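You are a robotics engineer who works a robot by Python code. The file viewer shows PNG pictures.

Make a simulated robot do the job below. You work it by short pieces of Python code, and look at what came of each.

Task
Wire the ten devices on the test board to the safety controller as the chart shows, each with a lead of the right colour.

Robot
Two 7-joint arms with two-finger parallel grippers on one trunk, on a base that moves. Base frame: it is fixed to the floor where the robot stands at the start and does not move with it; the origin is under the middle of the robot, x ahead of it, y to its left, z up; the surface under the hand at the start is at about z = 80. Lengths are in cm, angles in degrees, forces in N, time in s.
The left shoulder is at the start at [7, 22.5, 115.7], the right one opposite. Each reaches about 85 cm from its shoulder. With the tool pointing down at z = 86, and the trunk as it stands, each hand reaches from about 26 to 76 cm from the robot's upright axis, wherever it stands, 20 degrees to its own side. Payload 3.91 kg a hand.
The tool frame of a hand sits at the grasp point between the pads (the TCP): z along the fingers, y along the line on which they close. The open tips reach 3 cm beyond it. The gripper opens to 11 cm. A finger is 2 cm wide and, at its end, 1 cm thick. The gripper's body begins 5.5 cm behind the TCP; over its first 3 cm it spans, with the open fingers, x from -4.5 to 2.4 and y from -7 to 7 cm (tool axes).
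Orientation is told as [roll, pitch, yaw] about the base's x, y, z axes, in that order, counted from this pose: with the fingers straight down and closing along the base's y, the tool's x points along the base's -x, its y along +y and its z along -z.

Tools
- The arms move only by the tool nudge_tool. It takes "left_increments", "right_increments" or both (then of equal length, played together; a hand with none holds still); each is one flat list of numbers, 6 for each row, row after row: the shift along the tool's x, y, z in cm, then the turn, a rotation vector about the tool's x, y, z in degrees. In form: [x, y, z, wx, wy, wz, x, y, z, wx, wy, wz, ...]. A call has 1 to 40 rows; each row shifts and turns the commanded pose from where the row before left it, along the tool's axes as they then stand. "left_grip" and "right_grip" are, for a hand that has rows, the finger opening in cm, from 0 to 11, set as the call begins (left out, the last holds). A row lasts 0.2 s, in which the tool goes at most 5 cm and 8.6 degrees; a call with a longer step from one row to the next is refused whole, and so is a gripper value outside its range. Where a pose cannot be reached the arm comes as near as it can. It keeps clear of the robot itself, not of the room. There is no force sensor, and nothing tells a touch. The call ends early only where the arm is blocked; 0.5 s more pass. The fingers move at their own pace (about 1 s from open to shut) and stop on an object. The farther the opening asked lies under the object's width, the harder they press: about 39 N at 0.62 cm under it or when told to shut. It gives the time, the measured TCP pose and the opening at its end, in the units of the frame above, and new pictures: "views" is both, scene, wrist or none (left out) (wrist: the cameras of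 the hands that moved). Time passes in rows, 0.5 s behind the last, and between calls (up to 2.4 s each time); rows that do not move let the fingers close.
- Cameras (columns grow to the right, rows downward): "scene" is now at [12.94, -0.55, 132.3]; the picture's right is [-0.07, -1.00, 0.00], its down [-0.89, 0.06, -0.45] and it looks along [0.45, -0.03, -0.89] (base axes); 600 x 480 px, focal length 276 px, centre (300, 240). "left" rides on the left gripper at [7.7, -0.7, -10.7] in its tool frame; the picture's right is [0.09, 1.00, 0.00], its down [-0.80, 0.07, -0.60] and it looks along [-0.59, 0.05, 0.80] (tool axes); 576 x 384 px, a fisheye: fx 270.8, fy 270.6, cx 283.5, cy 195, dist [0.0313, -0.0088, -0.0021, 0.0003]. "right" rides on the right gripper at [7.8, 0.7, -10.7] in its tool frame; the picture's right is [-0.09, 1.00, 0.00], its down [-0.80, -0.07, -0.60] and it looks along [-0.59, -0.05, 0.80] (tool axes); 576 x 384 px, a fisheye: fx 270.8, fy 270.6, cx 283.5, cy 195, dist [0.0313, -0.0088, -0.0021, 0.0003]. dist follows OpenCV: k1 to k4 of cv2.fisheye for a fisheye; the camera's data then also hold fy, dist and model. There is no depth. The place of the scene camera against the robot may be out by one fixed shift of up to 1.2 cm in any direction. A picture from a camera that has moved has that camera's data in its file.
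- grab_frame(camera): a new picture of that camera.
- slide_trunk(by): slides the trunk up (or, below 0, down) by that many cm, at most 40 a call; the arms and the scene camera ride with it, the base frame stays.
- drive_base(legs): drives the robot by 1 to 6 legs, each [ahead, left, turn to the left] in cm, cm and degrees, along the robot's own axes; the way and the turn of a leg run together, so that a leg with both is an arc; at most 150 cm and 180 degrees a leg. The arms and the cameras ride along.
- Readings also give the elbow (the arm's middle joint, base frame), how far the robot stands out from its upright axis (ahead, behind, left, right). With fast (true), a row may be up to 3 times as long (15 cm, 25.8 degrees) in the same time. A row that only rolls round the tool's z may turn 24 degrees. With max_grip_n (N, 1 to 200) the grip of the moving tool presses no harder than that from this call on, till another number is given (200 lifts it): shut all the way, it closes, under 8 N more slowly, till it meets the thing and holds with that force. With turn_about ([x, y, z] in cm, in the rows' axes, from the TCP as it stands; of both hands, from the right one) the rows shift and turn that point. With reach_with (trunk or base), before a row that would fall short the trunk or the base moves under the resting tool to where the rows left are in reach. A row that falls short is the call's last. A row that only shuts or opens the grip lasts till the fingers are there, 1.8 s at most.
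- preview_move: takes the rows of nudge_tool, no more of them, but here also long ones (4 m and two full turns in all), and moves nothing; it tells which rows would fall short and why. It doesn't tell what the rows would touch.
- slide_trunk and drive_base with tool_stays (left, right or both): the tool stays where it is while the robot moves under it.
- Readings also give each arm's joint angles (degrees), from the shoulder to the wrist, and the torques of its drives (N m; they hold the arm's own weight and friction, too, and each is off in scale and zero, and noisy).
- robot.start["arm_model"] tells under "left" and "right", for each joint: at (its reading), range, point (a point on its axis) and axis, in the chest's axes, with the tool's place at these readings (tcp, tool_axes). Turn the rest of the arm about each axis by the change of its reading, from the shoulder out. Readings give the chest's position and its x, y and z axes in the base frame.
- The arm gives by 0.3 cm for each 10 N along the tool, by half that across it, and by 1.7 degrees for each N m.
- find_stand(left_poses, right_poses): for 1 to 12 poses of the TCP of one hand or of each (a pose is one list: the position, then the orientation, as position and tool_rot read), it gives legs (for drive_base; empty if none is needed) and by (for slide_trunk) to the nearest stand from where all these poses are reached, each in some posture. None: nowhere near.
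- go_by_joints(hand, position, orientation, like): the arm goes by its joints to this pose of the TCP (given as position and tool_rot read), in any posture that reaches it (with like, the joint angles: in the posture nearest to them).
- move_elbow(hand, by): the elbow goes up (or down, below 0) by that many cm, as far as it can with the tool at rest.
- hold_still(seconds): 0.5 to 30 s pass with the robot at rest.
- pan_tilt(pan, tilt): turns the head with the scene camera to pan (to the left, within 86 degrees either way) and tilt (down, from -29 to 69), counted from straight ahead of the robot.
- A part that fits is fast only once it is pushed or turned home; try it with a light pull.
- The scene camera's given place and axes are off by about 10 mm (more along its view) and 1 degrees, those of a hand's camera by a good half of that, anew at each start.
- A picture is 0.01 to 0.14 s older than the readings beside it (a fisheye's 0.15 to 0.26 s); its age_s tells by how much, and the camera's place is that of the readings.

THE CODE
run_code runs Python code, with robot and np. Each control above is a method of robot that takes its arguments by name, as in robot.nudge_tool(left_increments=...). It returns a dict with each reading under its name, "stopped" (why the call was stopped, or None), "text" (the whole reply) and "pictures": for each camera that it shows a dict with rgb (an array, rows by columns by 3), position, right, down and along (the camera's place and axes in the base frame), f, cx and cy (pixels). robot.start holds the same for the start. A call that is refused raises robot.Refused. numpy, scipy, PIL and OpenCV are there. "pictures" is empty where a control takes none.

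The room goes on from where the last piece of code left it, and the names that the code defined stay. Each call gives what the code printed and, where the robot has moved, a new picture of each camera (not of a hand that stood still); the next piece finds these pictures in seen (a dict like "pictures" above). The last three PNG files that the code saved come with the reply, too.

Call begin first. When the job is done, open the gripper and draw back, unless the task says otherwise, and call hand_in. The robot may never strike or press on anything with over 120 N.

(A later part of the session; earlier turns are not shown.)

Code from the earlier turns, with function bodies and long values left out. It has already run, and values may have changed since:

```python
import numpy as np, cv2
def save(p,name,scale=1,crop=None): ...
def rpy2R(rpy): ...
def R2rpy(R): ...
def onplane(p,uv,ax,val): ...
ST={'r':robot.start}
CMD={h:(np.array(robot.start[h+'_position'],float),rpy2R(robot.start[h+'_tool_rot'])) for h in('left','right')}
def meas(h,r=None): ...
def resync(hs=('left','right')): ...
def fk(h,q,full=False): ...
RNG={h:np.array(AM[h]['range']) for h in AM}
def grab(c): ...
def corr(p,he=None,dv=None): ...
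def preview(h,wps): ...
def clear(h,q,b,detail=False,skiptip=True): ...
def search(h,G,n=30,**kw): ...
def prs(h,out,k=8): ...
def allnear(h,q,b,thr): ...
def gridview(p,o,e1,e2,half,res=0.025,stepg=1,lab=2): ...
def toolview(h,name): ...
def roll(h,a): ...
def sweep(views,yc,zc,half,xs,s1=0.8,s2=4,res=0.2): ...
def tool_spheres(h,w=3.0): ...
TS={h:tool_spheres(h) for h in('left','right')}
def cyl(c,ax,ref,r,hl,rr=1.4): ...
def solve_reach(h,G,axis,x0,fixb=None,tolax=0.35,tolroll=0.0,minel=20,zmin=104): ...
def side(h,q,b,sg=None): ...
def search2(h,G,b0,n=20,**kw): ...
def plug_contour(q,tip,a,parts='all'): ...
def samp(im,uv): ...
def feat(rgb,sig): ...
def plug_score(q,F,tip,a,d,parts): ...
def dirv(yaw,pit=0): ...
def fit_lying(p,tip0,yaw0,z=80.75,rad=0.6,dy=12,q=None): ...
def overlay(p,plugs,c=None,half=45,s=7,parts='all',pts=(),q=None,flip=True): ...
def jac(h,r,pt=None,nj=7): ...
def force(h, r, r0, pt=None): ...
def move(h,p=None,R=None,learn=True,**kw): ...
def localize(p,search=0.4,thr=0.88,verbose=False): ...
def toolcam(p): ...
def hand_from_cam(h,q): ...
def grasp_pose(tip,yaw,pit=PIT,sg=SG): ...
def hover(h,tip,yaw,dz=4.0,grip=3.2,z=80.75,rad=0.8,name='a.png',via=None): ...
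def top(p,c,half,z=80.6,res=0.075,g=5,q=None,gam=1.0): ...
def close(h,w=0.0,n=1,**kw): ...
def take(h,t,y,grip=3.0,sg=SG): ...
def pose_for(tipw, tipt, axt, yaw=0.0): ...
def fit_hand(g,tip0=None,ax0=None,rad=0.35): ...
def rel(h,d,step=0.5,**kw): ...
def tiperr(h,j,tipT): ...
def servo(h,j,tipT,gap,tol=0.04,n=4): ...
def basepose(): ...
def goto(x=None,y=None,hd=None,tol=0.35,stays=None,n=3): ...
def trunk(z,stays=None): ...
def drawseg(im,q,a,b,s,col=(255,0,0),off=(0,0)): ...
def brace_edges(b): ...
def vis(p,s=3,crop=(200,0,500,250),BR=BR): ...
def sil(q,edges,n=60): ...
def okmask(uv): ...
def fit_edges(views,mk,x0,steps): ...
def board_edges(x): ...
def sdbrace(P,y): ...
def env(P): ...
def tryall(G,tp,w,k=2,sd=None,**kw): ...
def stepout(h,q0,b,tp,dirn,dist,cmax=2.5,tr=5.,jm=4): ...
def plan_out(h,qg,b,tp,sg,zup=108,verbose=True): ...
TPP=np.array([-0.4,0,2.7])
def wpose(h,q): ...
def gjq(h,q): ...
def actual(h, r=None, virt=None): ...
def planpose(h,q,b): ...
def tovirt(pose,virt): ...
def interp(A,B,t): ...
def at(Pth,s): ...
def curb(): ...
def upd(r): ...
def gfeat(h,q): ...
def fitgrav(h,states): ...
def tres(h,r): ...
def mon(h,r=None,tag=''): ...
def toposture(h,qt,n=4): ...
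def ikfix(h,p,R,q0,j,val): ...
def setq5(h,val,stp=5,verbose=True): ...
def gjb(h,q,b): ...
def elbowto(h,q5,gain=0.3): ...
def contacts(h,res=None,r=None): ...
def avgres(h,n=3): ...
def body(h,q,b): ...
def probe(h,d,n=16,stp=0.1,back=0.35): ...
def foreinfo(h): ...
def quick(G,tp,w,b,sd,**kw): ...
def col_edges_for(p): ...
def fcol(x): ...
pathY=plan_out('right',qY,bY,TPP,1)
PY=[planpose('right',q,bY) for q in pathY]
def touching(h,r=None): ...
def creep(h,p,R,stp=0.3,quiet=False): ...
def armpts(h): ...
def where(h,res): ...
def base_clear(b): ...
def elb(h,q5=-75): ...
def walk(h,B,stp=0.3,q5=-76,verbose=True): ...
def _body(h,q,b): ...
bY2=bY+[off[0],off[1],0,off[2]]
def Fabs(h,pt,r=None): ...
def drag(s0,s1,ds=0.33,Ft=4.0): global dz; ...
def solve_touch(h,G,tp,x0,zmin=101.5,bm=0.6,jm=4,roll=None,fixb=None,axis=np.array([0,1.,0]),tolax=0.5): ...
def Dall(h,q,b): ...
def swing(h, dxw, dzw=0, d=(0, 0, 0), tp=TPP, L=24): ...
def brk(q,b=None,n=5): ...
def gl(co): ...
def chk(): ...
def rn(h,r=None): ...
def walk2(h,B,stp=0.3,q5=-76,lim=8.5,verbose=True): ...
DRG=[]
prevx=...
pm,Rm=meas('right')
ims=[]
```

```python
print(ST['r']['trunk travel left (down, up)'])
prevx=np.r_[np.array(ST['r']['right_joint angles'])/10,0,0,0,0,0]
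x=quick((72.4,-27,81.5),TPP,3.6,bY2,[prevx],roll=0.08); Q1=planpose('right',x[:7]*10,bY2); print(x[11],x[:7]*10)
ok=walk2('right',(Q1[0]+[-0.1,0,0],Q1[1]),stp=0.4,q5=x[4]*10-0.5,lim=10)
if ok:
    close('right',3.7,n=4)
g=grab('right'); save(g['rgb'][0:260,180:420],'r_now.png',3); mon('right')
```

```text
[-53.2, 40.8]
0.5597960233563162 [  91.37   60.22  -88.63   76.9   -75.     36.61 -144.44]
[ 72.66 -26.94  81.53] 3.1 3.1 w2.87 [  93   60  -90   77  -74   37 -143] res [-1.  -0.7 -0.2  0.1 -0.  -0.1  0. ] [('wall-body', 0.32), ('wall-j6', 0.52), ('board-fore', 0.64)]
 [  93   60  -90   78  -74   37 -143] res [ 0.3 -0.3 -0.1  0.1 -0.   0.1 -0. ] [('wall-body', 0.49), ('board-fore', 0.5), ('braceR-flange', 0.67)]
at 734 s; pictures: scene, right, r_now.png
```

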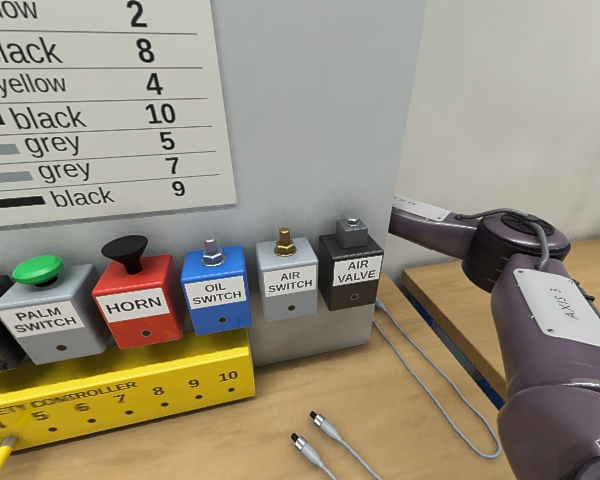

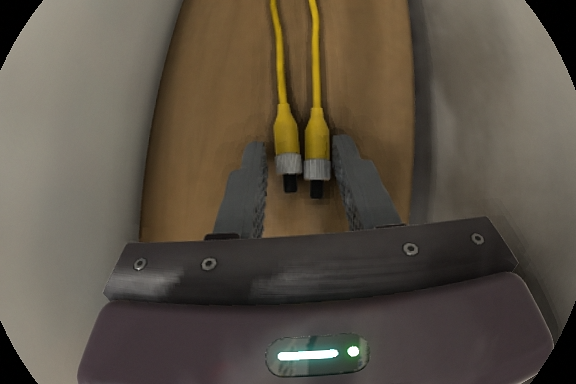

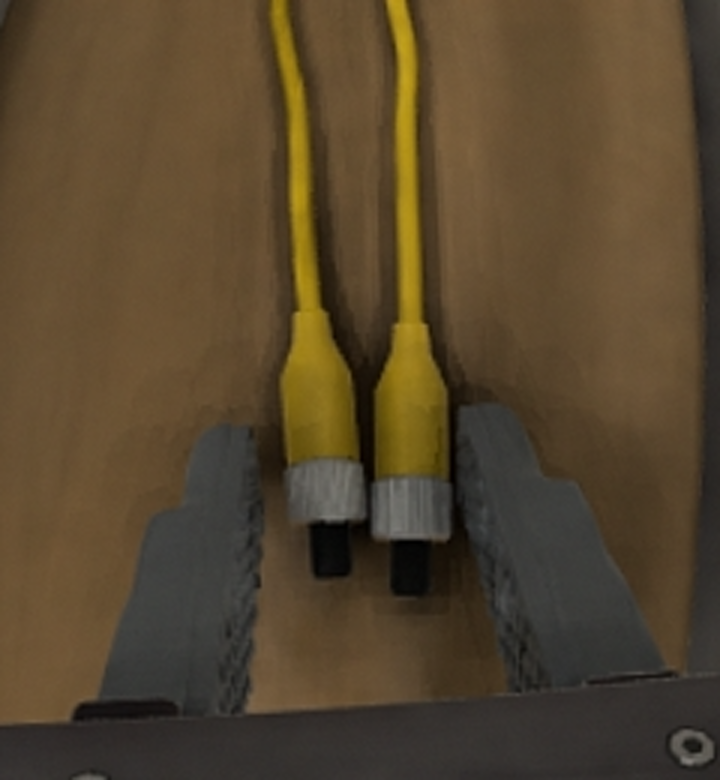

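```python
pm,Rm=meas('right'); qc=corr(g); PLG=[]
for px in [(180+332/3,575/3),(180+411/3,593/3)]:
    t0=onplane(qc,np.array(px),2,80.75)
    t,y,s=fit_lying(g,t0[:2],-82,rad=0.4,dy=12); ax_=dirv(y); PLG.append((t,y))
    print(np.round(t0,2),t.round(2),round(y,1),round(s,2),'body mid',(t-3.0*ax_).round(2))
save(overlay(g,[(t,dirv(y)) for t,y in PLG],flip=False,half=55,s=6),'ov.png',1)
Gm=np.mean([t-2.9*dirv(y) for t,y in PLG],0); print(Gm)
for rl in (0.1,0.05,0.02):
    x=quick((Gm[0],Gm[1],80.85),TPP,4.0,bY2,[prevx],roll=rl); p,R=planpose('right',x[:7]*10,bY2); print(rl,x[11].round(2),(x[:7]*10).round(),R.T.round(2).tolist(),brk(x[:7]*10,n=4))
```

```text
[ 72.24 -28.76  80.75] [ 72.24 -28.77  80.75] -79.5 0.52 body mid [ 71.69 -25.82  80.75]
[ 73.83 -28.95  80.75] [ 73.81 -28.97  80.75] -84.6 0.5 body mid [ 73.53 -25.98  80.75]
[ 72.62 -26.    80.75]
0.1 0.59 [  84.   60.  -80.   77.  -75.   33. -141.] [[-0.03, 0.75, 0.66], [0.99, 0.13, -0.1], [-0.16, 0.64, -0.75]] [('board-fore', 0.59), ('wall-body', 0.59), ('braceR-flange', 0.59), ('braceR-fore', 0.84)]
0.05 0.57 [  84.   60.  -80.   77.  -75.   33. -145.] [[-0.1, 0.74, 0.66], [0.98, 0.18, -0.05], [-0.16, 0.64, -0.75]] [('board-fore', 0.57), ('wall-body', 0.57), ('braceR-flange', 0.57), ('braceR-fore', 0.79)]
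0.02 0.55 [  84.   60.  -80.   77.  -75.   33. -148.] [[-0.15, 0.74, 0.66], [0.98, 0.21, -0.02], [-0.16, 0.64, -0.75]] [('board-fore', 0.55), ('wall-body', 0.55), ('braceR-flange', 0.55), ('braceR-fore', 0.76)]
at 734 s; pictures: ov.png
```

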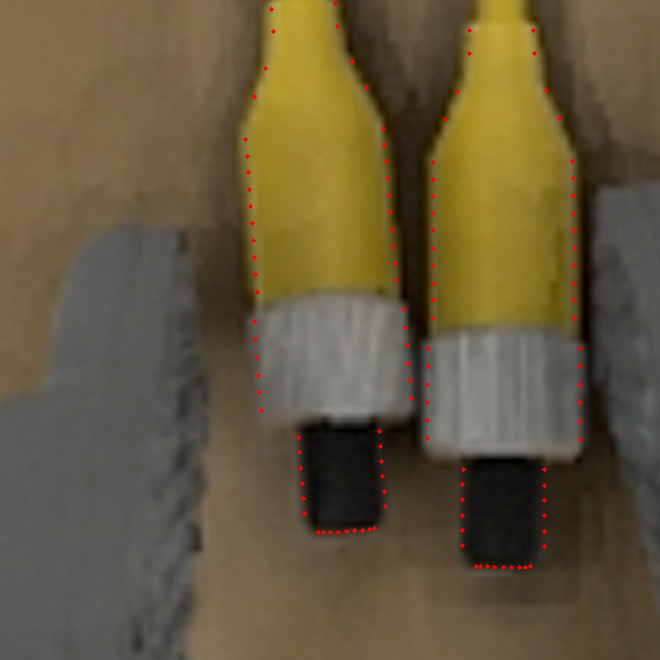

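```python
close('right',4.3,n=2); TS['right']=tool_spheres('right',4.3)
x=quick((72.6,-25.7,80.82),TPP,4.0,bY2,[prevx],roll=0.04); Q2=planpose('right',x[:7]*10,bY2)
ok=walk2('right',(Q2[0]+[-0.1,0,0.4],Q2[1]),stp=0.4,q5=-75.5,lim=10)
pm,Rm=meas('right'); d=np.array([72.6,-25.7,80.85])-(pm+Rm@TPP); print(d)
if ok: ok=walk2('right',(CMD['right'][0]+d,CMD['right'][1]),stp=0.25,q5=-74.5,lim=10)
g=grab('right'); a_=g['rgb'][0:260,180:420].copy(); print(contacts('right'))
if ok:
    r=close('right',0,n=1,max_grip_n=15); r=close('right',0,n=2); print(r['right_width']); mon('right')
g=grab('right'); save(np.hstack([a_,g['rgb'][0:260,180:420]]),'r_now.png',3)
```

```text
[ 72.95 -25.61  81.23] 2.1 2.1 w4.29 [  87   60  -81   78  -74   34 -145] res [-0.2  0.1  0.  -0.2  0.1  0.1 -0. ] [('wall-body', 0.28), ('board-fore', 0.6), ('wall-j6', 0.74)]
[-0.35 -0.09 -0.38]
[ 72.47 -25.73  80.94] 2.6 1.5 w4.29 [  85   61  -81   79  -72   34 -144] res [-0.2 -0.3 -0.1 -0.2 -0.1  0.  -0. ] [('braceR-flange', 0.41), ('braceR-j5', 0.48), ('board-fore', 0.63)]
['board-fore d0.63 F-0.0 chi2', 'wall-body d0.75 F-0.2 chi2', 'table-tip d0.38 F0.2 chi2', 'braceR-flange d0.41 F0.4 chi2']
2.85
 [  85   61  -82   79  -73   34 -144] res [-0.1  0.  -0.  -0.2 -0.   0.  -0. ] [('braceR-j5', 0.5), ('braceR-flange', 0.52), ('board-fore', 0.56)]
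at 748 s; pictures: scene, right, r_now.png
```

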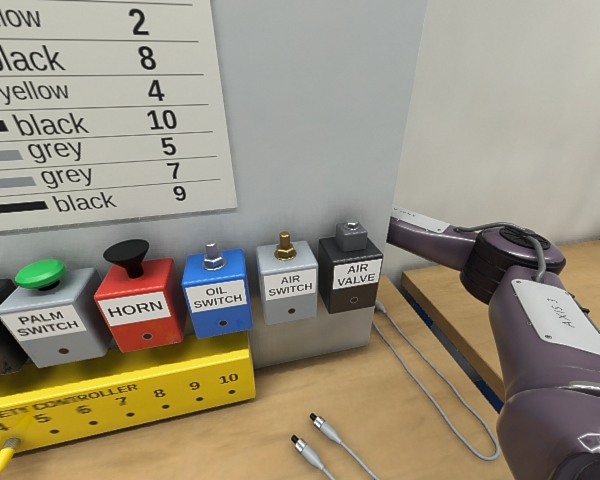

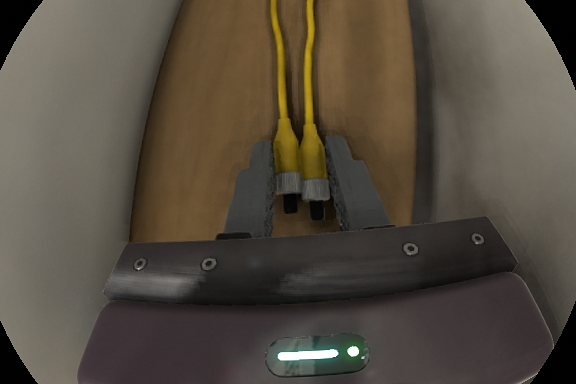

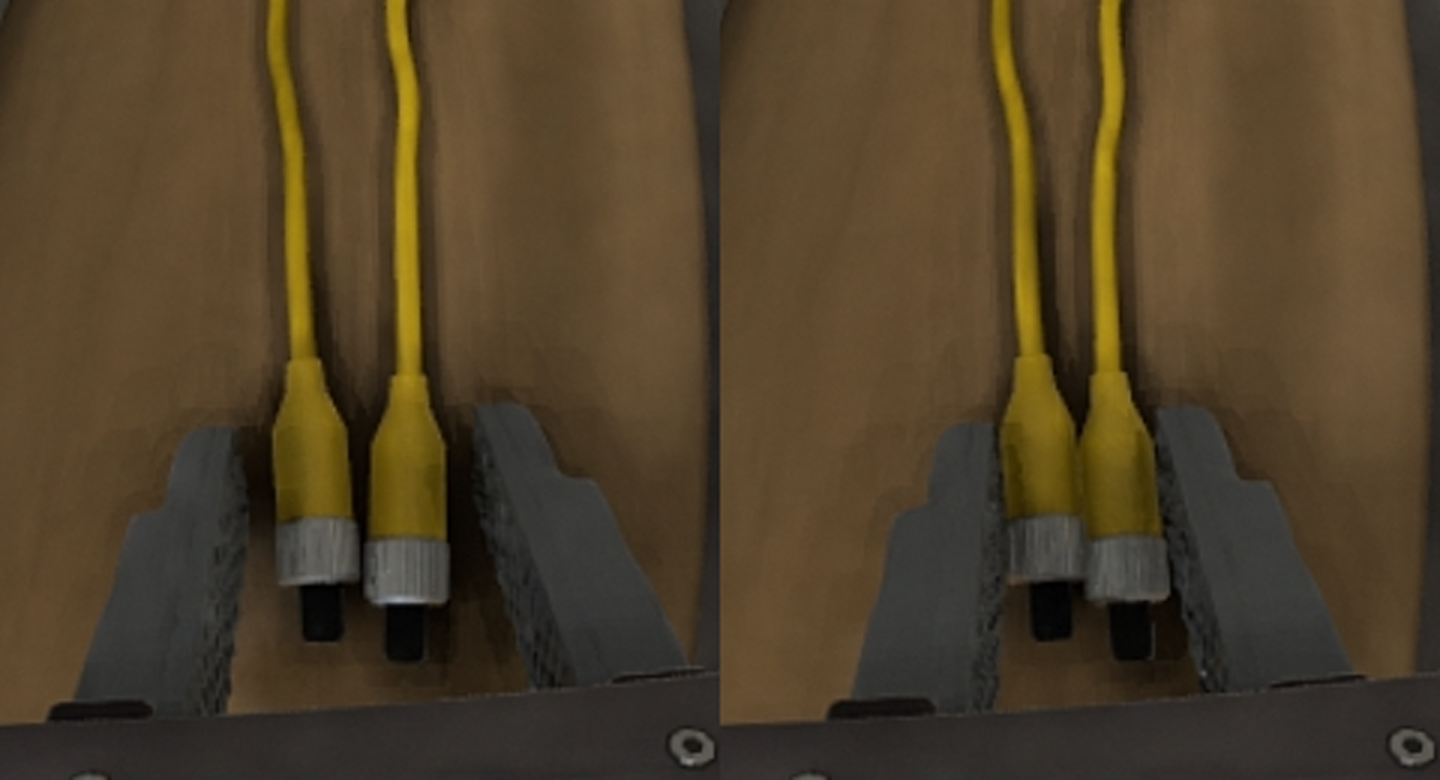

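```python
close('right',3.5,n=3)
move('right',CMD['right'][0]+[0.05,0,-0.25],CMD['right'][1],learn=False,quiet=True); elb('right',-74); mon('right'); print(contacts('right'))
r=close('right',0,n=1,max_grip_n=15); r=close('right',0,n=2); print(r['right_width']); mon('right'); pm,Rm=meas('right'); print(pm+Rm@TPP)
g=grab('right'); save(g['rgb'][0:260,180:420],'r_now.png',3)
TS['right']=tool_spheres('right',2.9)
qn=np.array(ST['r']['right_joint angles']); UP=[]; prevx=np.r_[qn/10,0,0,0,0,0]
for G in [(72.5,-25.7,82.5),(72.4,-25.7,85),(72.2,-25.7,88),(72,-25.7,92),(71.8,-25.7,96),(71.6,-25.7,100),(71.6,-25.7,104),(71.8,-25.7,108)]:
    x=quick(G,TPP,2.9,bY2,[prevx],roll=0.15); prevx=x; UP.append(planpose('right',x[:7]*10,bY2)+(x[:7]*10,)); print(G,x[11].round(2),np.round(x[:7]*10),UP[-1][1].T[1:].round(2).tolist())
```

```text
[  81   60  -76   78  -75   32 -146] res [-1.1 -0.7 -0.8 -0.3 -0.3 -0.1 -0. ] [('braceR-flange', 0.42), ('braceR-j5', 0.66), ('wall-body', 0.67)]
['board-fore d0.74 F0.5 chi35', 'wall-body d0.67 F-1.2 chi29', 'table-tip d0.15 F1.7 chi10', 'braceR-flange d0.42 F2.3 chi17']
2.85
 [  81   60  -76   78  -75   32 -146] res [-1.6 -0.1 -1.2  0.3 -0.7 -0.1  0. ] [('braceR-flange', 0.42), ('wall-body', 0.66), ('braceR-j5', 0.68)]
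[ 72.59 -25.7   80.7 ]
(72.5, -25.7, 82.5) 0.76 [  85.   61.  -79.   78.  -75.   35. -139.] [[0.99, 0.11, -0.12], [-0.16, 0.67, -0.72]]
(72.4, -25.7, 85) 0.97 [  87.   62.  -79.   79.  -75.   37. -137.] [[0.99, 0.1, -0.11], [-0.15, 0.69, -0.7]]
(72.2, -25.7, 88) 1.23 [  90.   64.  -78.   81.  -75.   39. -135.] [[0.99, 0.1, -0.1], [-0.14, 0.73, -0.67]]
(72, -25.7, 92) 1.35 [  91.   66.  -74.   84.  -75.   39. -125.] [[0.99, 0.0, -0.15], [-0.1, 0.76, -0.64]]
(71.8, -25.7, 96) 1.3 [  91.   68.  -69.   87.  -75.   39. -119.] [[0.99, -0.05, -0.15], [-0.05, 0.79, -0.61]]
(71.6, -25.7, 100) 1.22 [  89.   70.  -61.   89.  -75.   37. -112.] [[0.98, -0.11, -0.15], [0.01, 0.82, -0.57]]
(71.6, -25.7, 104) 1.19 [  84.   70.  -49.   92.  -75.   35. -106.] [[0.97, -0.18, -0.15], [0.08, 0.86, -0.51]]
(71.8, -25.7, 108) 2.09 [ 114.   65.  -84.   77.  -75.   55. -125.] [[0.99, 0.09, -0.05], [-0.1, 0.88, -0.47]]
at 760 s; pictures: scene, r_now.png
```

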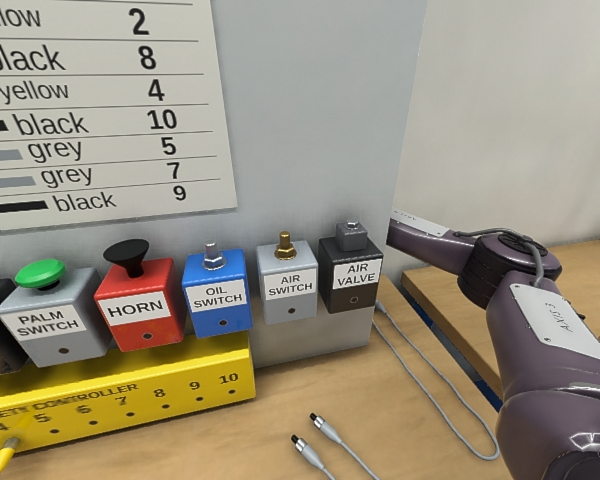

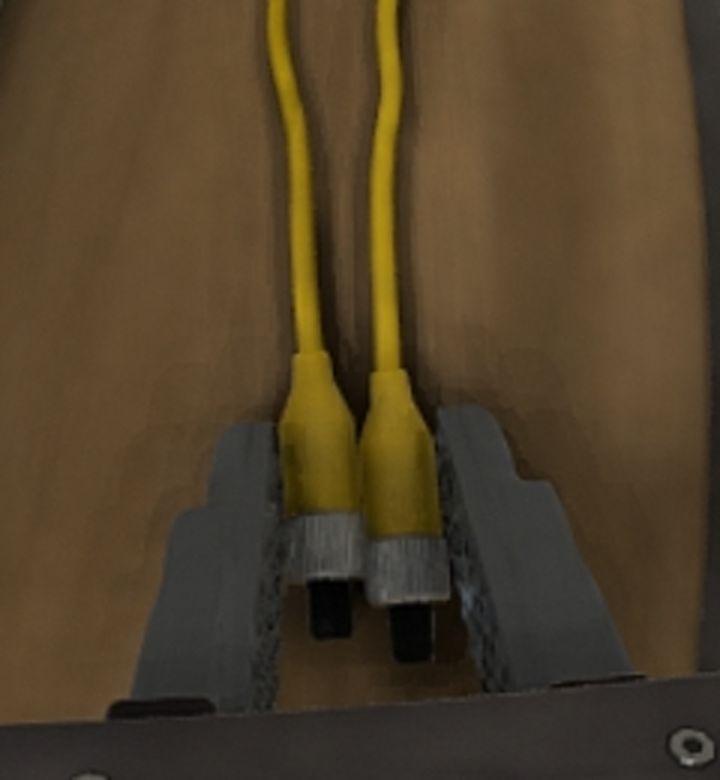

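```python
ims=[]
for k in range(3):
    ok=walk2('right',(UP[k][0]+[-0.15,0,0],UP[k][1]),stp=0.4 if k==0 else 0.8,q5=-75.5,lim=11)
    g=grab('right'); ims.append(cv2.resize(g['rgb'][0:260,180:420],None,fx=2.5,fy=2.5))
    if not ok or abs(ST['r']['right_width']-2.85)>0.2: break
save(np.hstack(ims),'r_now.png')
r=ST['r']; b_=np.r_[r['robot x, y, heading'],r['chest position'][2]]
for dz_ in range(0,45,5): print(dz_,actual('right',virt=b_+[0,0,0,dz_]))
```

```text
[ 72.68 -25.52  82.55] 2.7 2.7 w2.85 [  84   60  -77   78  -76   34 -139] res [0.  0.1 0.3 0.1 0.1 0.1 0.1] [('wall-body', 0.62), ('board-fore', 0.79), ('wall-j6', 0.93)]
[ 72.47 -25.54  85.12] 2.2 2.2 w2.85 [  84   62  -75   79  -76   35 -138] res [ 0.4 -0.3  0.1 -0.1 -0.1  0.1 -0. ] [('wall-body', 0.91), ('board-fore', 1.09), ('braceR-flange', 1.13)]
[ 72.34 -25.57  87.99] 3.1 2.6 w2.85 [  92   64  -80   81  -74   40 -134] res [-0.5 -0.2 -0.1  0.1  0.1  0.1 -0. ] [('wall-body', 1.13), ('board-fore', 1.17), ('braceR-flange', 1.37)]
0 {'wall-body': 1.13, 'board-fore': 1.17, 'braceR-flange': 1.37, 'braceR-body': 1.38}
5 {'wall-body': 1.13, 'board-fore': 1.17, 'braceR-body': 1.4, 'wall-j6': 1.59}
10 {'wall-body': 1.13, 'board-fore': 1.17, 'wall-j6': 1.59, 'braceR-body': 2.0}
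15 {'wall-body': 1.13, 'board-fore': 1.17, 'wall-j6': 1.59, 'wall-j5': 2.62}
20 {'wall-body': 1.13, 'board-fore': 1.17, 'wall-j6': 1.59, 'wall-j5': 2.62}
25 {'wall-body': 1.13, 'board-fore': 1.17, 'wall-j6': 1.59, 'wall-j5': 2.62}
30 {'wall-body': 1.13, 'board-fore': 1.17, 'wall-j6': 1.59, 'wall-j5': 2.62}
35 {'wall-body': 1.13, 'board-fore': 1.17, 'wall-j6': 1.59, 'wall-j5': 2.62}
40 {'wall-body': 1.13, 'wall-j6': 1.59, 'wall-j5': 2.62, 'wall-flange': 2.97}
at 778 s; pictures: scene, right, r_now.png
```

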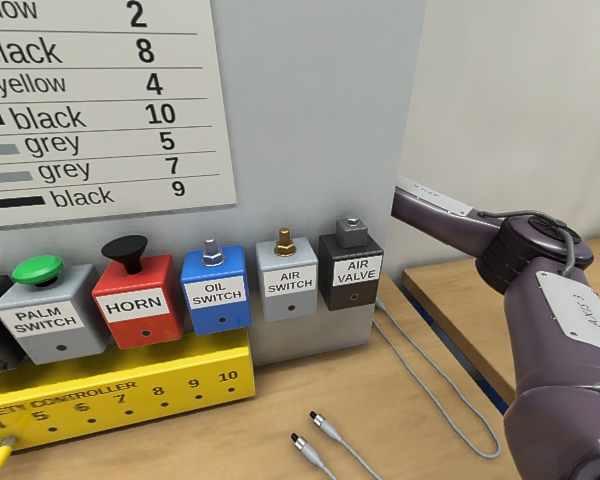

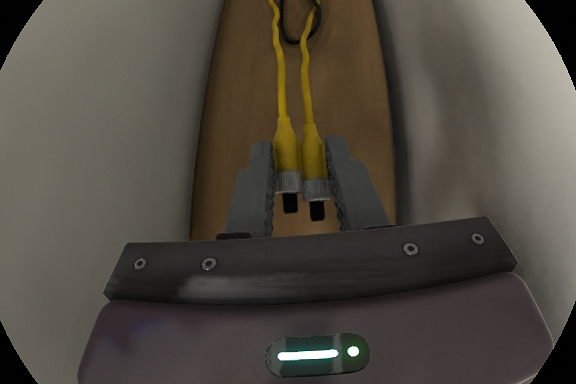

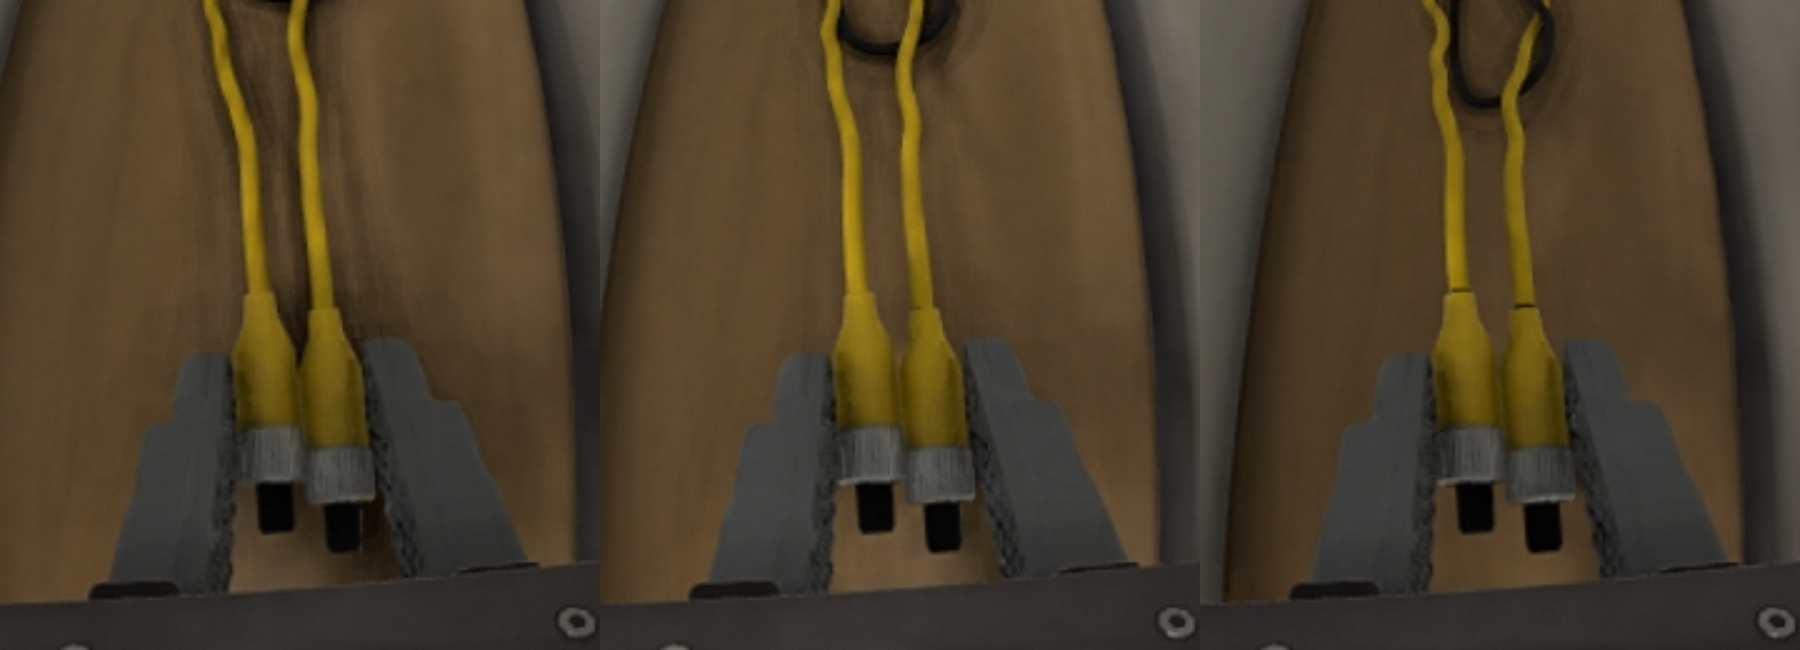

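```python
print(ST['r']['head pan, tilt'])
r=upd(robot.pan_tilt(pan=-45,tilt=-5)); up_im=r['pictures']['scene']['rgb']; save(up_im,'up.png')
ims=[]
for dz_ in (3,4,4,4):
    p0_=meas('right')[0]; trunk(ST['r']['chest position'][2]+dz_); print((meas('right')[0]-p0_).round(2),ST['r']['right_width'],end=' '); mon('right')
    g=grab('right'); ims.append(cv2.resize(g['rgb'][0:260,200:400],None,fx=2.4,fy=2.4))
    if rn('right')>9 or abs(ST['r']['right_width']-2.85)>0.2: break
save(np.hstack(ims),'r_now.png')
```

```text
[-35.1, 30.1]
[-0.09 -0.03  2.91] 2.85  [  92   64  -80   81  -74   40 -134] res [-0.1  0.2  0.4 -0.1  0.1 -0.   0. ] [('board-fore', 1.17), ('wall-body', 1.23), ('braceR-body', 1.34)]
[ 0.11 -0.03  4.06] 2.85  [  92   64  -81   81  -74   40 -134] res [ 0.6  0.4  0.4  0.1 -0.   0.2  0. ] [('wall-body', 1.1), ('board-fore', 1.27), ('braceR-body', 1.49)]
[-0.06  0.03  4.04] 2.85  [  92   64  -80   81  -74   40 -134] res [ 0.8 -0.   0.6  0.3 -0.1  0.2  0. ] [('wall-body', 1.16), ('board-fore', 1.18), ('wall-j6', 1.6)]
[-0.03  0.02  4.07] 2.85  [  92   64  -80   81  -74   40 -134] res [ 0.8  0.2  0.2  0.  -0.   0.2  0.1] [('board-fore', 1.16), ('wall-body', 1.21), ('wall-j6', 1.66)]
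at 787 s; pictures: scene, right, left, up.png, r_now.png
```

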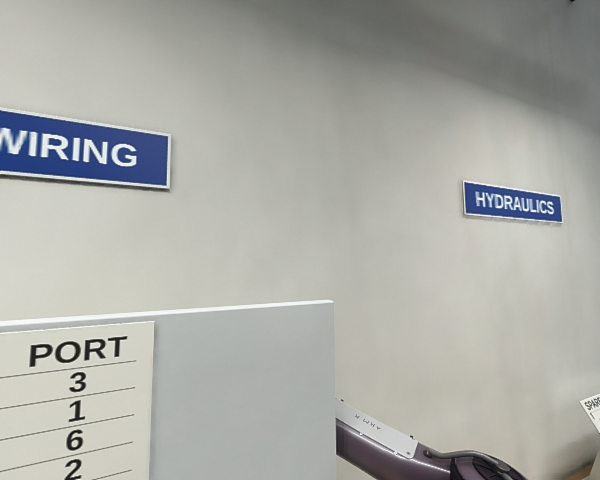

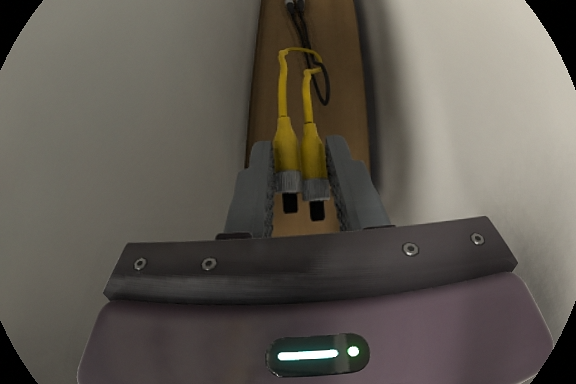

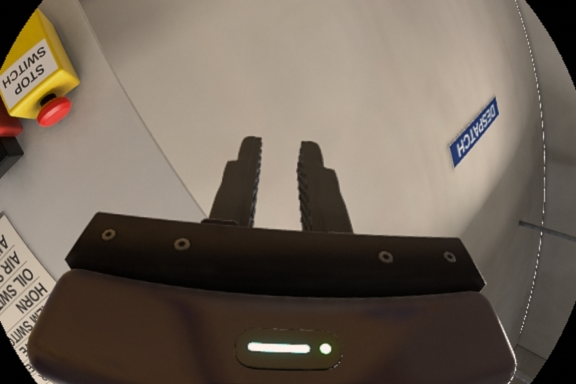

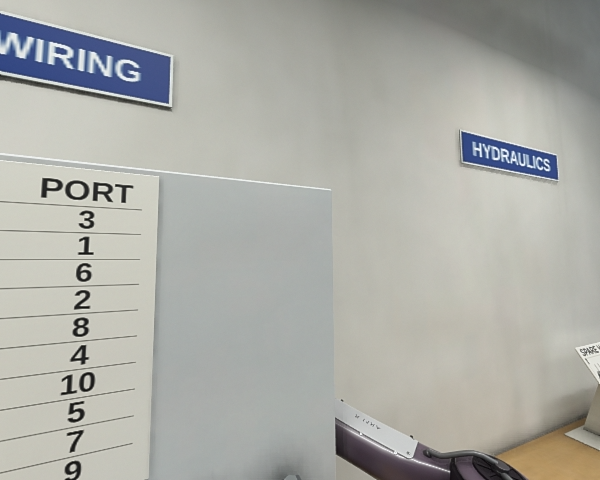

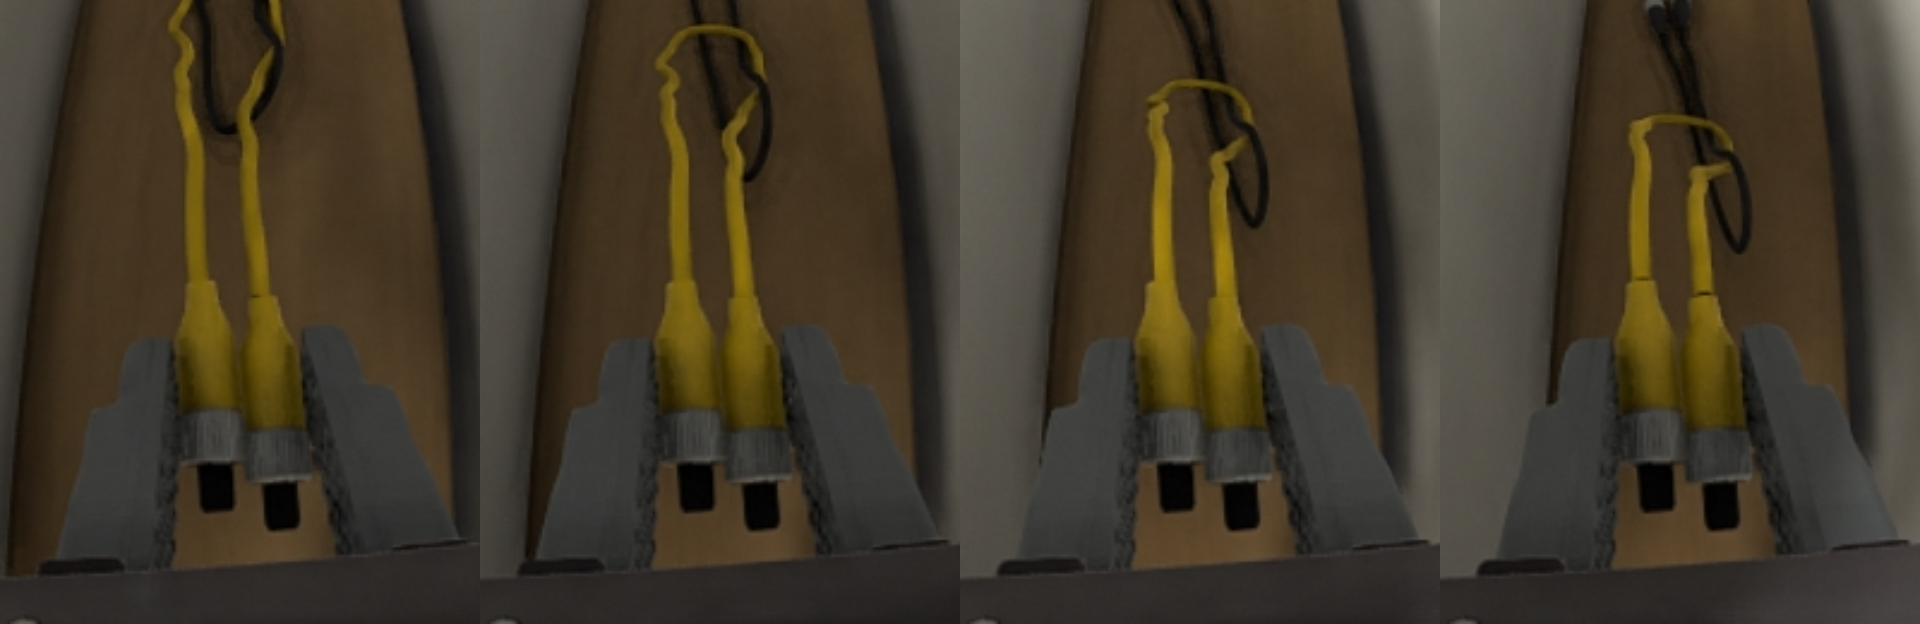

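```python
gs=grab('scene'); qs=corr(gs); print([onplane(qs,np.array(uv),0,81.0).round(1) for uv in [(170,188),(171,135)]])
ims=[]
for dz_ in (4,4,4,4,4,4):
    trunk(ST['r']['chest position'][2]+dz_); print(meas('right')[0].round(1),ST['r']['right_width'],end=' '); mon('right')
    g=grab('right'); ims.append(cv2.resize(g['rgb'][0:260,230:370],None,fx=2.3,fy=2.3))
    if rn('right')>9 or abs(ST['r']['right_width']-2.85)>0.2: break
save(np.hstack(ims),'r_now.png'); print(ST['r']['trunk travel left (down, up)'])
```

```text
[array([ 81. , -24.6, 160.6]), array([ 81. , -24.5, 170.3])]
[ 72.6 -27.3 109.1] 2.85  [  92   64  -80   81  -74   40 -134] res [ 0.7  0.4  0.4  0.2 -0.   0.1  0. ] [('board-fore', 1.15), ('wall-body', 1.18), ('wall-j6', 1.62)]
[ 72.7 -27.3 113.1] 2.85  [  92   64  -80   82  -74   40 -134] res [ 0.8  0.5  0.5  0.3 -0.   0.2  0. ] [('wall-body', 1.14), ('board-fore', 1.26), ('wall-j6', 1.58)]
[ 72.8 -27.2 117. ] 2.85  [  92   64  -80   81  -74   40 -134] res [ 0.7 -0.3  0.1 -0.2 -0.   0.2 -0. ] [('wall-body', 1.09), ('board-fore', 1.15), ('wall-j6', 1.54)]
[ 72.8 -27.2 121.1] 2.85  [  91   64  -80   81  -74   40 -134] res [ 0.7  0.6  0.3  0.2 -0.1  0.2  0. ] [('wall-body', 1.04), ('board-fore', 1.18), ('wall-j6', 1.51)]
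[ 72.8 -27.3 125. ] 2.85  [  92   64  -80   81  -74   40 -134] res [ 0.8  0.4  0.3  0.3 -0.1  0.1  0. ] [('wall-body', 1.01), ('board-fore', 1.29), ('wall-j6', 1.43)]
[ 72.7 -27.3 129.1] 2.85  [  92   64  -80   82  -74   40 -134] res [ 0.5 -0.5  0.5 -0.3 -0.   0.1  0. ] [('wall-body', 1.11), ('wall-j6', 1.53), ('board-fore', 2.54)]
[-91.7, 2.3]
at 796 s; pictures: scene, right, left, r_now.png
```

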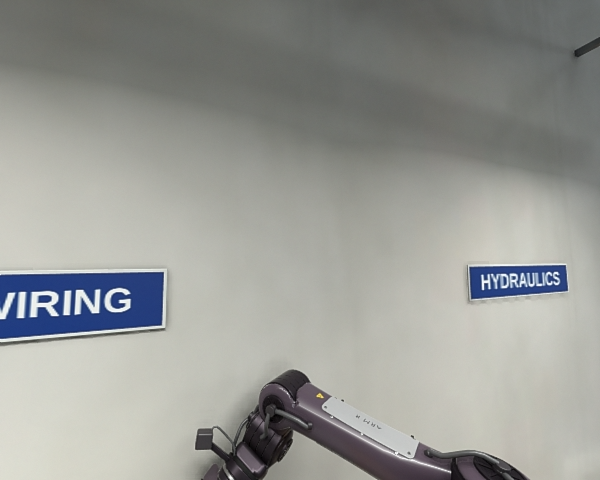

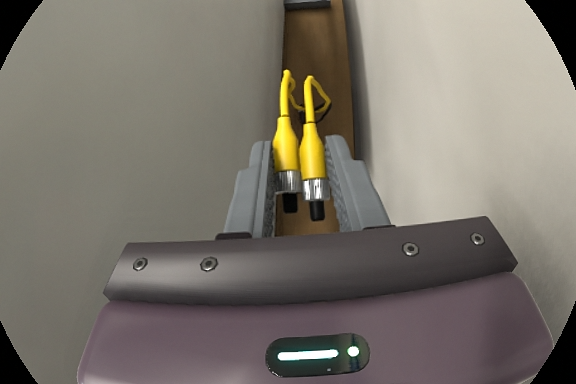

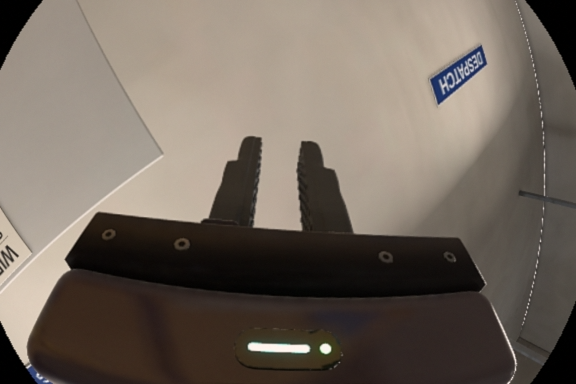

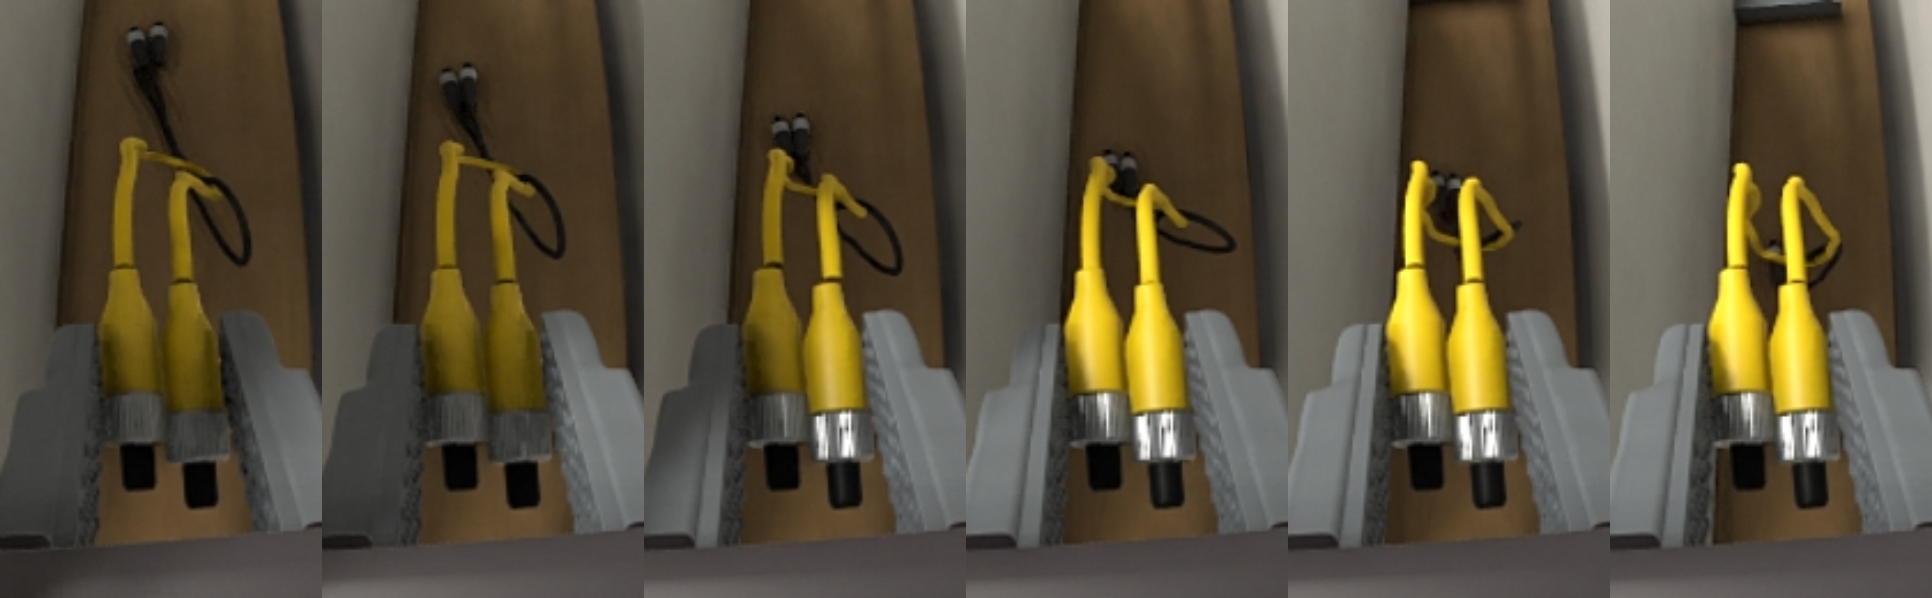

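```python
print(R2rpy(CMD['right'][1]))
def padpose(G,rpy): 
    R=rpy2R(rpy); return np.array(G,float)-R@TPP,R
for rp in ([0,45,-90],[0,-45,90],[0,45,-120]): print(rp,rpy2R(rp).T.round(2).tolist())
```

```text
[ -8.2  47.1 -90. ]
[0, 45, -90] [[-0.0, 0.71, 0.71], [1.0, 0.0, 0.0], [-0.0, 0.71, -0.71]]
[0, -45, 90] [[-0.0, -0.71, -0.71], [-1.0, 0.0, 0.0], [0.0, 0.71, -0.71]]
[0, 45, -120] [[0.35, 0.61, 0.71], [0.87, -0.5, 0.0], [0.35, 0.61, -0.71]]
at 796 s; pictures: none, as the robot has not moved
```

```python
OUT=[((72.5,-26,137),[-5,47,-92]),((72.5,-28,150),[0,47,-100]),((72.5,-32,165),[0,50,-115]),((72,-42,168),[0,50,-135]),((70,-55,168),[0,50,-160]),((48,-55,165),[0,50,-160])]
_=preview('right',[padpose(G,rp) for G,rp in OUT])
r=upd(robot.pan_tilt(pan=-45,tilt=30))
ims=[]
ok=walk2('right',padpose(*OUT[0]),stp=1.5,q5=200,lim=11); g=grab('right'); ims.append(cv2.resize(g['rgb'][0:260,200:400],None,fx=2.3,fy=2.3))
if ok:
    ok=walk2('right',padpose(*OUT[1]),stp=2.0,q5=200,lim=11); g=grab('right'); ims.append(cv2.resize(g['rgb'][0:260,200:400],None,fx=2.3,fy=2.3))
save(np.hstack(ims),'r_now.png'); print(ST['r']['chest position'])
```

```text
right hand would fall short: row 4, 5, 6 (row 4: joint 1, 5 at its end (1 is at the shoulder); short by 5.5 cm and 11.0 degrees; no clear posture reaches the last pose from here; it does with the base -7.1 cm ahead and 7.1 to the left; it does with the tool turned by [10.0, -8.0, 8.0] degrees about the base axes; with reach_with the robot looks for a place from which the rows are in reach)
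[ 72.56 -25.7  129.66] 7.5 7.5 w2.85 [  96   65  -82   83  -74   40 -132] res [ 2.2 -0.   0.7 -0.4  0.2  0.3  0. ] [('wall-body', 1.21), ('wall-j6', 1.95)]
[ 72.33 -26.15 137.02] 4.9 4.9 w2.85 [ 115   64  -94   83  -75   44 -124] res [-0.1 -0.9  0.2 -0.3  0.3  0.2 -0. ] [('wall-body', 2.07)]
[ 72.38 -28.05 149.9 ] 4.5 4.5 w2.85 [ 144   61 -111   82  -75   47 -111] res [ 0.1 -0.9  0.2 -0.5  0.3  0.1  0. ] []
[11.43, -22.54, 142.18]
at 811 s; pictures: scene, right, r_now.png
```

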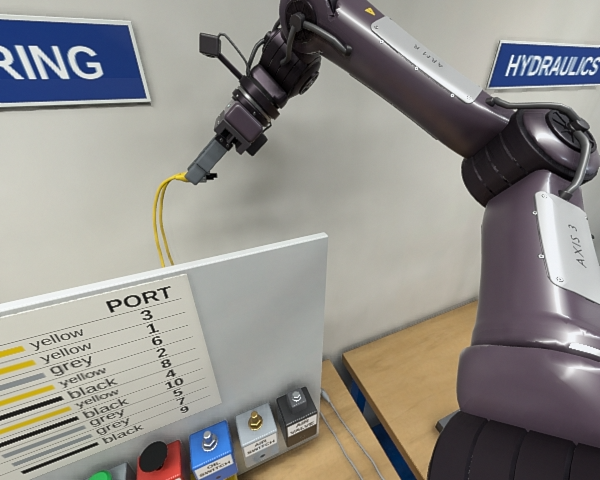

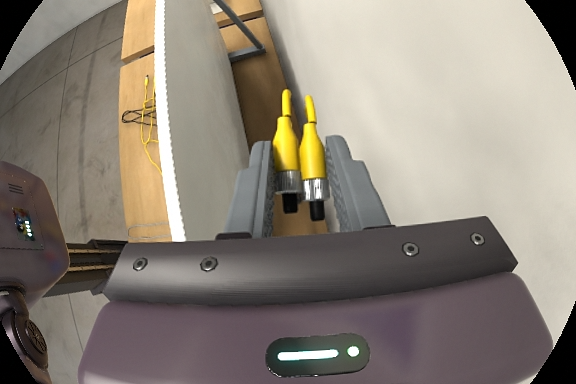

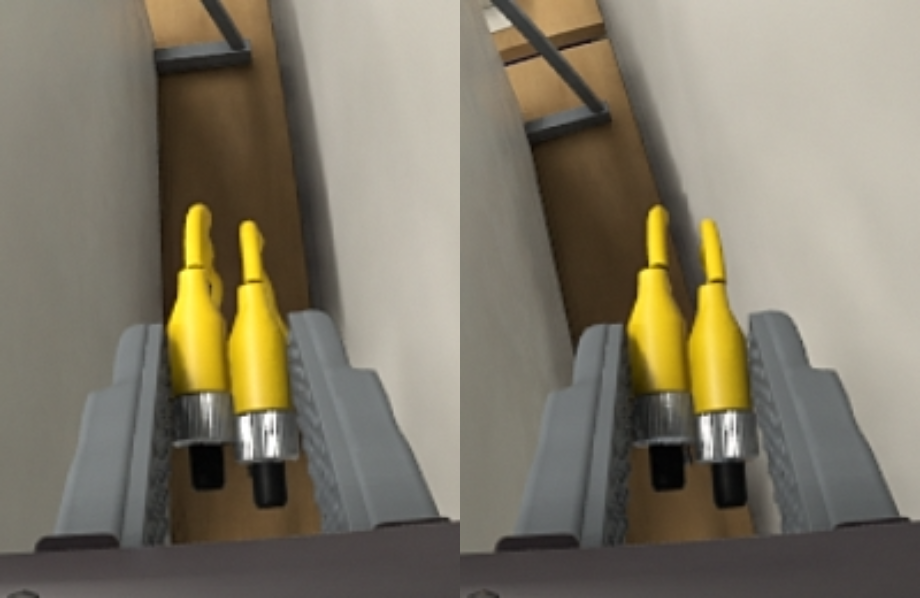

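```python
for name,W in dict(
 a=[((72.5,-32,163),[0,58,-108]),((72.5,-42,166),[0,62,-122]),((71,-55,166),[0,62,-140]),((60,-57,164),[0,62,-140]),((48,-57,160),[0,62,-130])],
 b=[((72.5,-32,163),[0,58,-100]),((73,-42,166),[0,62,-105]),((72,-57,166),[0,62,-120]),((60,-59,164),[0,62,-120]),((48,-59,160),[0,62,-120])],
 c=[((72.5,-32,163),[0,65,-115]),((72,-42,166),[0,70,-135]),((70,-55,166),[0,70,-160]),((60,-57,164),[0,70,-160]),((48,-57,160),[0,70,-160])]).items():
    print(name); _=preview('right',[padpose(G,rp) for G,rp in W])
print(RNG['right'].T, ST['r']['stands out'])
```

```text
a
right hand would fall short: row 2, 3, 4, 5 (row 2: joint 1, 5 at its end (1 is at the shoulder); short by 0.7 cm and 1.0 degrees; another posture of the arm reaches the last pose; with reach_with the robot looks for a place from which the rows are in reach)
b
right hand would fall short: row 2, 3, 4, 5 (row 2: joint 3 at its end (1 is at the shoulder); short by 3.2 cm and 2.0 degrees; another posture of the arm reaches the last pose; with reach_with the robot looks for a place from which the rows are in reach)
c
right hand would fall short: row 3, 4, 5 (row 3: joint 1, 5 at its end (1 is at the shoulder); short by 9.1 cm and 19.0 degrees; another posture of the arm reaches the last pose; with reach_with the robot looks for a place from which the rows are in reach)
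[[ -66.  -23. -147.    2.  -84. -115. -172.]
 [ 170.  147.  147.  144.   84.  115.  172.]] [57.5, 26.5, 62.6, 54.6]
at 814 s; pictures: scene
```

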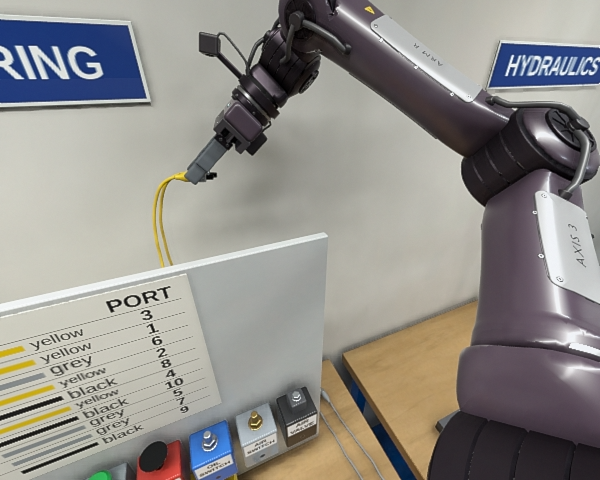

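```python
r=ST['r']; b_=np.r_[r['robot x, y, heading'],r['chest position'][2]]
for qq in ([43,118,-48,107,-4,-5,76],[20,60,-60,125,-40,-20,100],[10,40,-70,125,-40,-20,110],[30,50,-72,130,-60,-36,126]):
    p,R=fk('left',np.array(qq,float)); print(qq,p.round(1),R2rpy(R).round())
    for bb in ([4.9,-23,21.8],[4.9,-23,-5],[-10,-23,-5]):
        P_,rad,names,p,R=body('left',np.array(qq,float),np.r_[bb,b_[3]]); print('   ',bb,'max x',(P_[:,0]+rad).max().round(1),'min z',(P_[:,2]-rad).min().round(1))
```

```text
[43, 118, -48, 107, -4, -5, 76] [52.8 57.9  3.2] [ 74. -55. -66.]
    [4.9, -23, 21.8] max x 36.4 min z 136.7
    [4.9, -23, -5] max x 66.0 min z 136.7
    [-10, -23, -5] max x 51.1 min z 136.7
[20, 60, -60, 125, -40, -20, 100] [ 31.    6.7 -40.4] [-34. -20. -14.]
    [4.9, -23, 21.8] max x 33.7 min z 98.1
    [4.9, -23, -5] max x 41.4 min z 98.1
    [-10, -23, -5] max x 26.5 min z 98.1
[10, 40, -70, 125, -40, -20, 110] [ 13.9  -8.9 -38. ] [-57.  -0. -14.]
    [4.9, -23, 21.8] max x 25.4 min z 100.6
    [4.9, -23, -5] max x 31.9 min z 100.6
    [-10, -23, -5] max x 17.0 min z 100.6
[30, 50, -72, 130, -60, -36, 126] [ 23.4   4.5 -41. ] [-23.  -7. -16.]
    [4.9, -23, 21.8] max x 29.2 min z 97.5
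    [4.9, -23, -5] max x 39.1 min z 97.5
    [-10, -23, -5] max x 24.2 min z 97.5
at 814 s; pictures: none, as the robot has not moved
```

```python
resync(['left'])
r=preview('left',[((26,34,143),CMD['left'][1])])
if 'fall short' not in r['text']:
    move('left',(26,34,143),step=3); print(ST['r']['left_joint angles'],ST['r']['left_elbow'],ST['r']['stands out'])
r=preview('right',[padpose((72.5,-30,165),[0,58,-106])])
if 'fall short' not in r['text']:
    ok=walk2('right',padpose((72.5,-30,165),[0,58,-106]),stp=2.5,q5=200,lim=11)
print(ST['r']['chest position'])
g=grab('right'); save(g['rgb'],'r_now.png',2)
```

```text
left hand would fall short: row 1 (row 1: joint 2, 4 at its end (1 is at the shoulder); short by 2.0 cm and 0.0 degrees; another posture of the arm reaches the last pose; with reach_with the robot looks for a place from which the rows are in reach)
every row is in reach
[ 72.28 -29.14 157.66] 5.9 5.9 w2.85 [ 153   56 -116   74  -75   53 -108] res [ 0.2 -1.2  0.1 -0.6  0.3  0.1 -0. ] []
[ 72.36 -29.45 160.  ] 5.5 5.5 w2.85 [ 154   55 -116   70  -76   54 -108] res [ 0.3 -1.1  0.4 -0.5  0.3  0.2 -0. ] []
[ 72.17 -30.14 164.96] 4.6 4.6 w2.85 [ 158   50 -118   63  -76   58 -107] res [ 0.9 -1.   0.1 -0.3  0.1  0.2 -0. ] []
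[11.38, -22.45, 142.3]
at 822 s; pictures: scene, right, r_now.png
```

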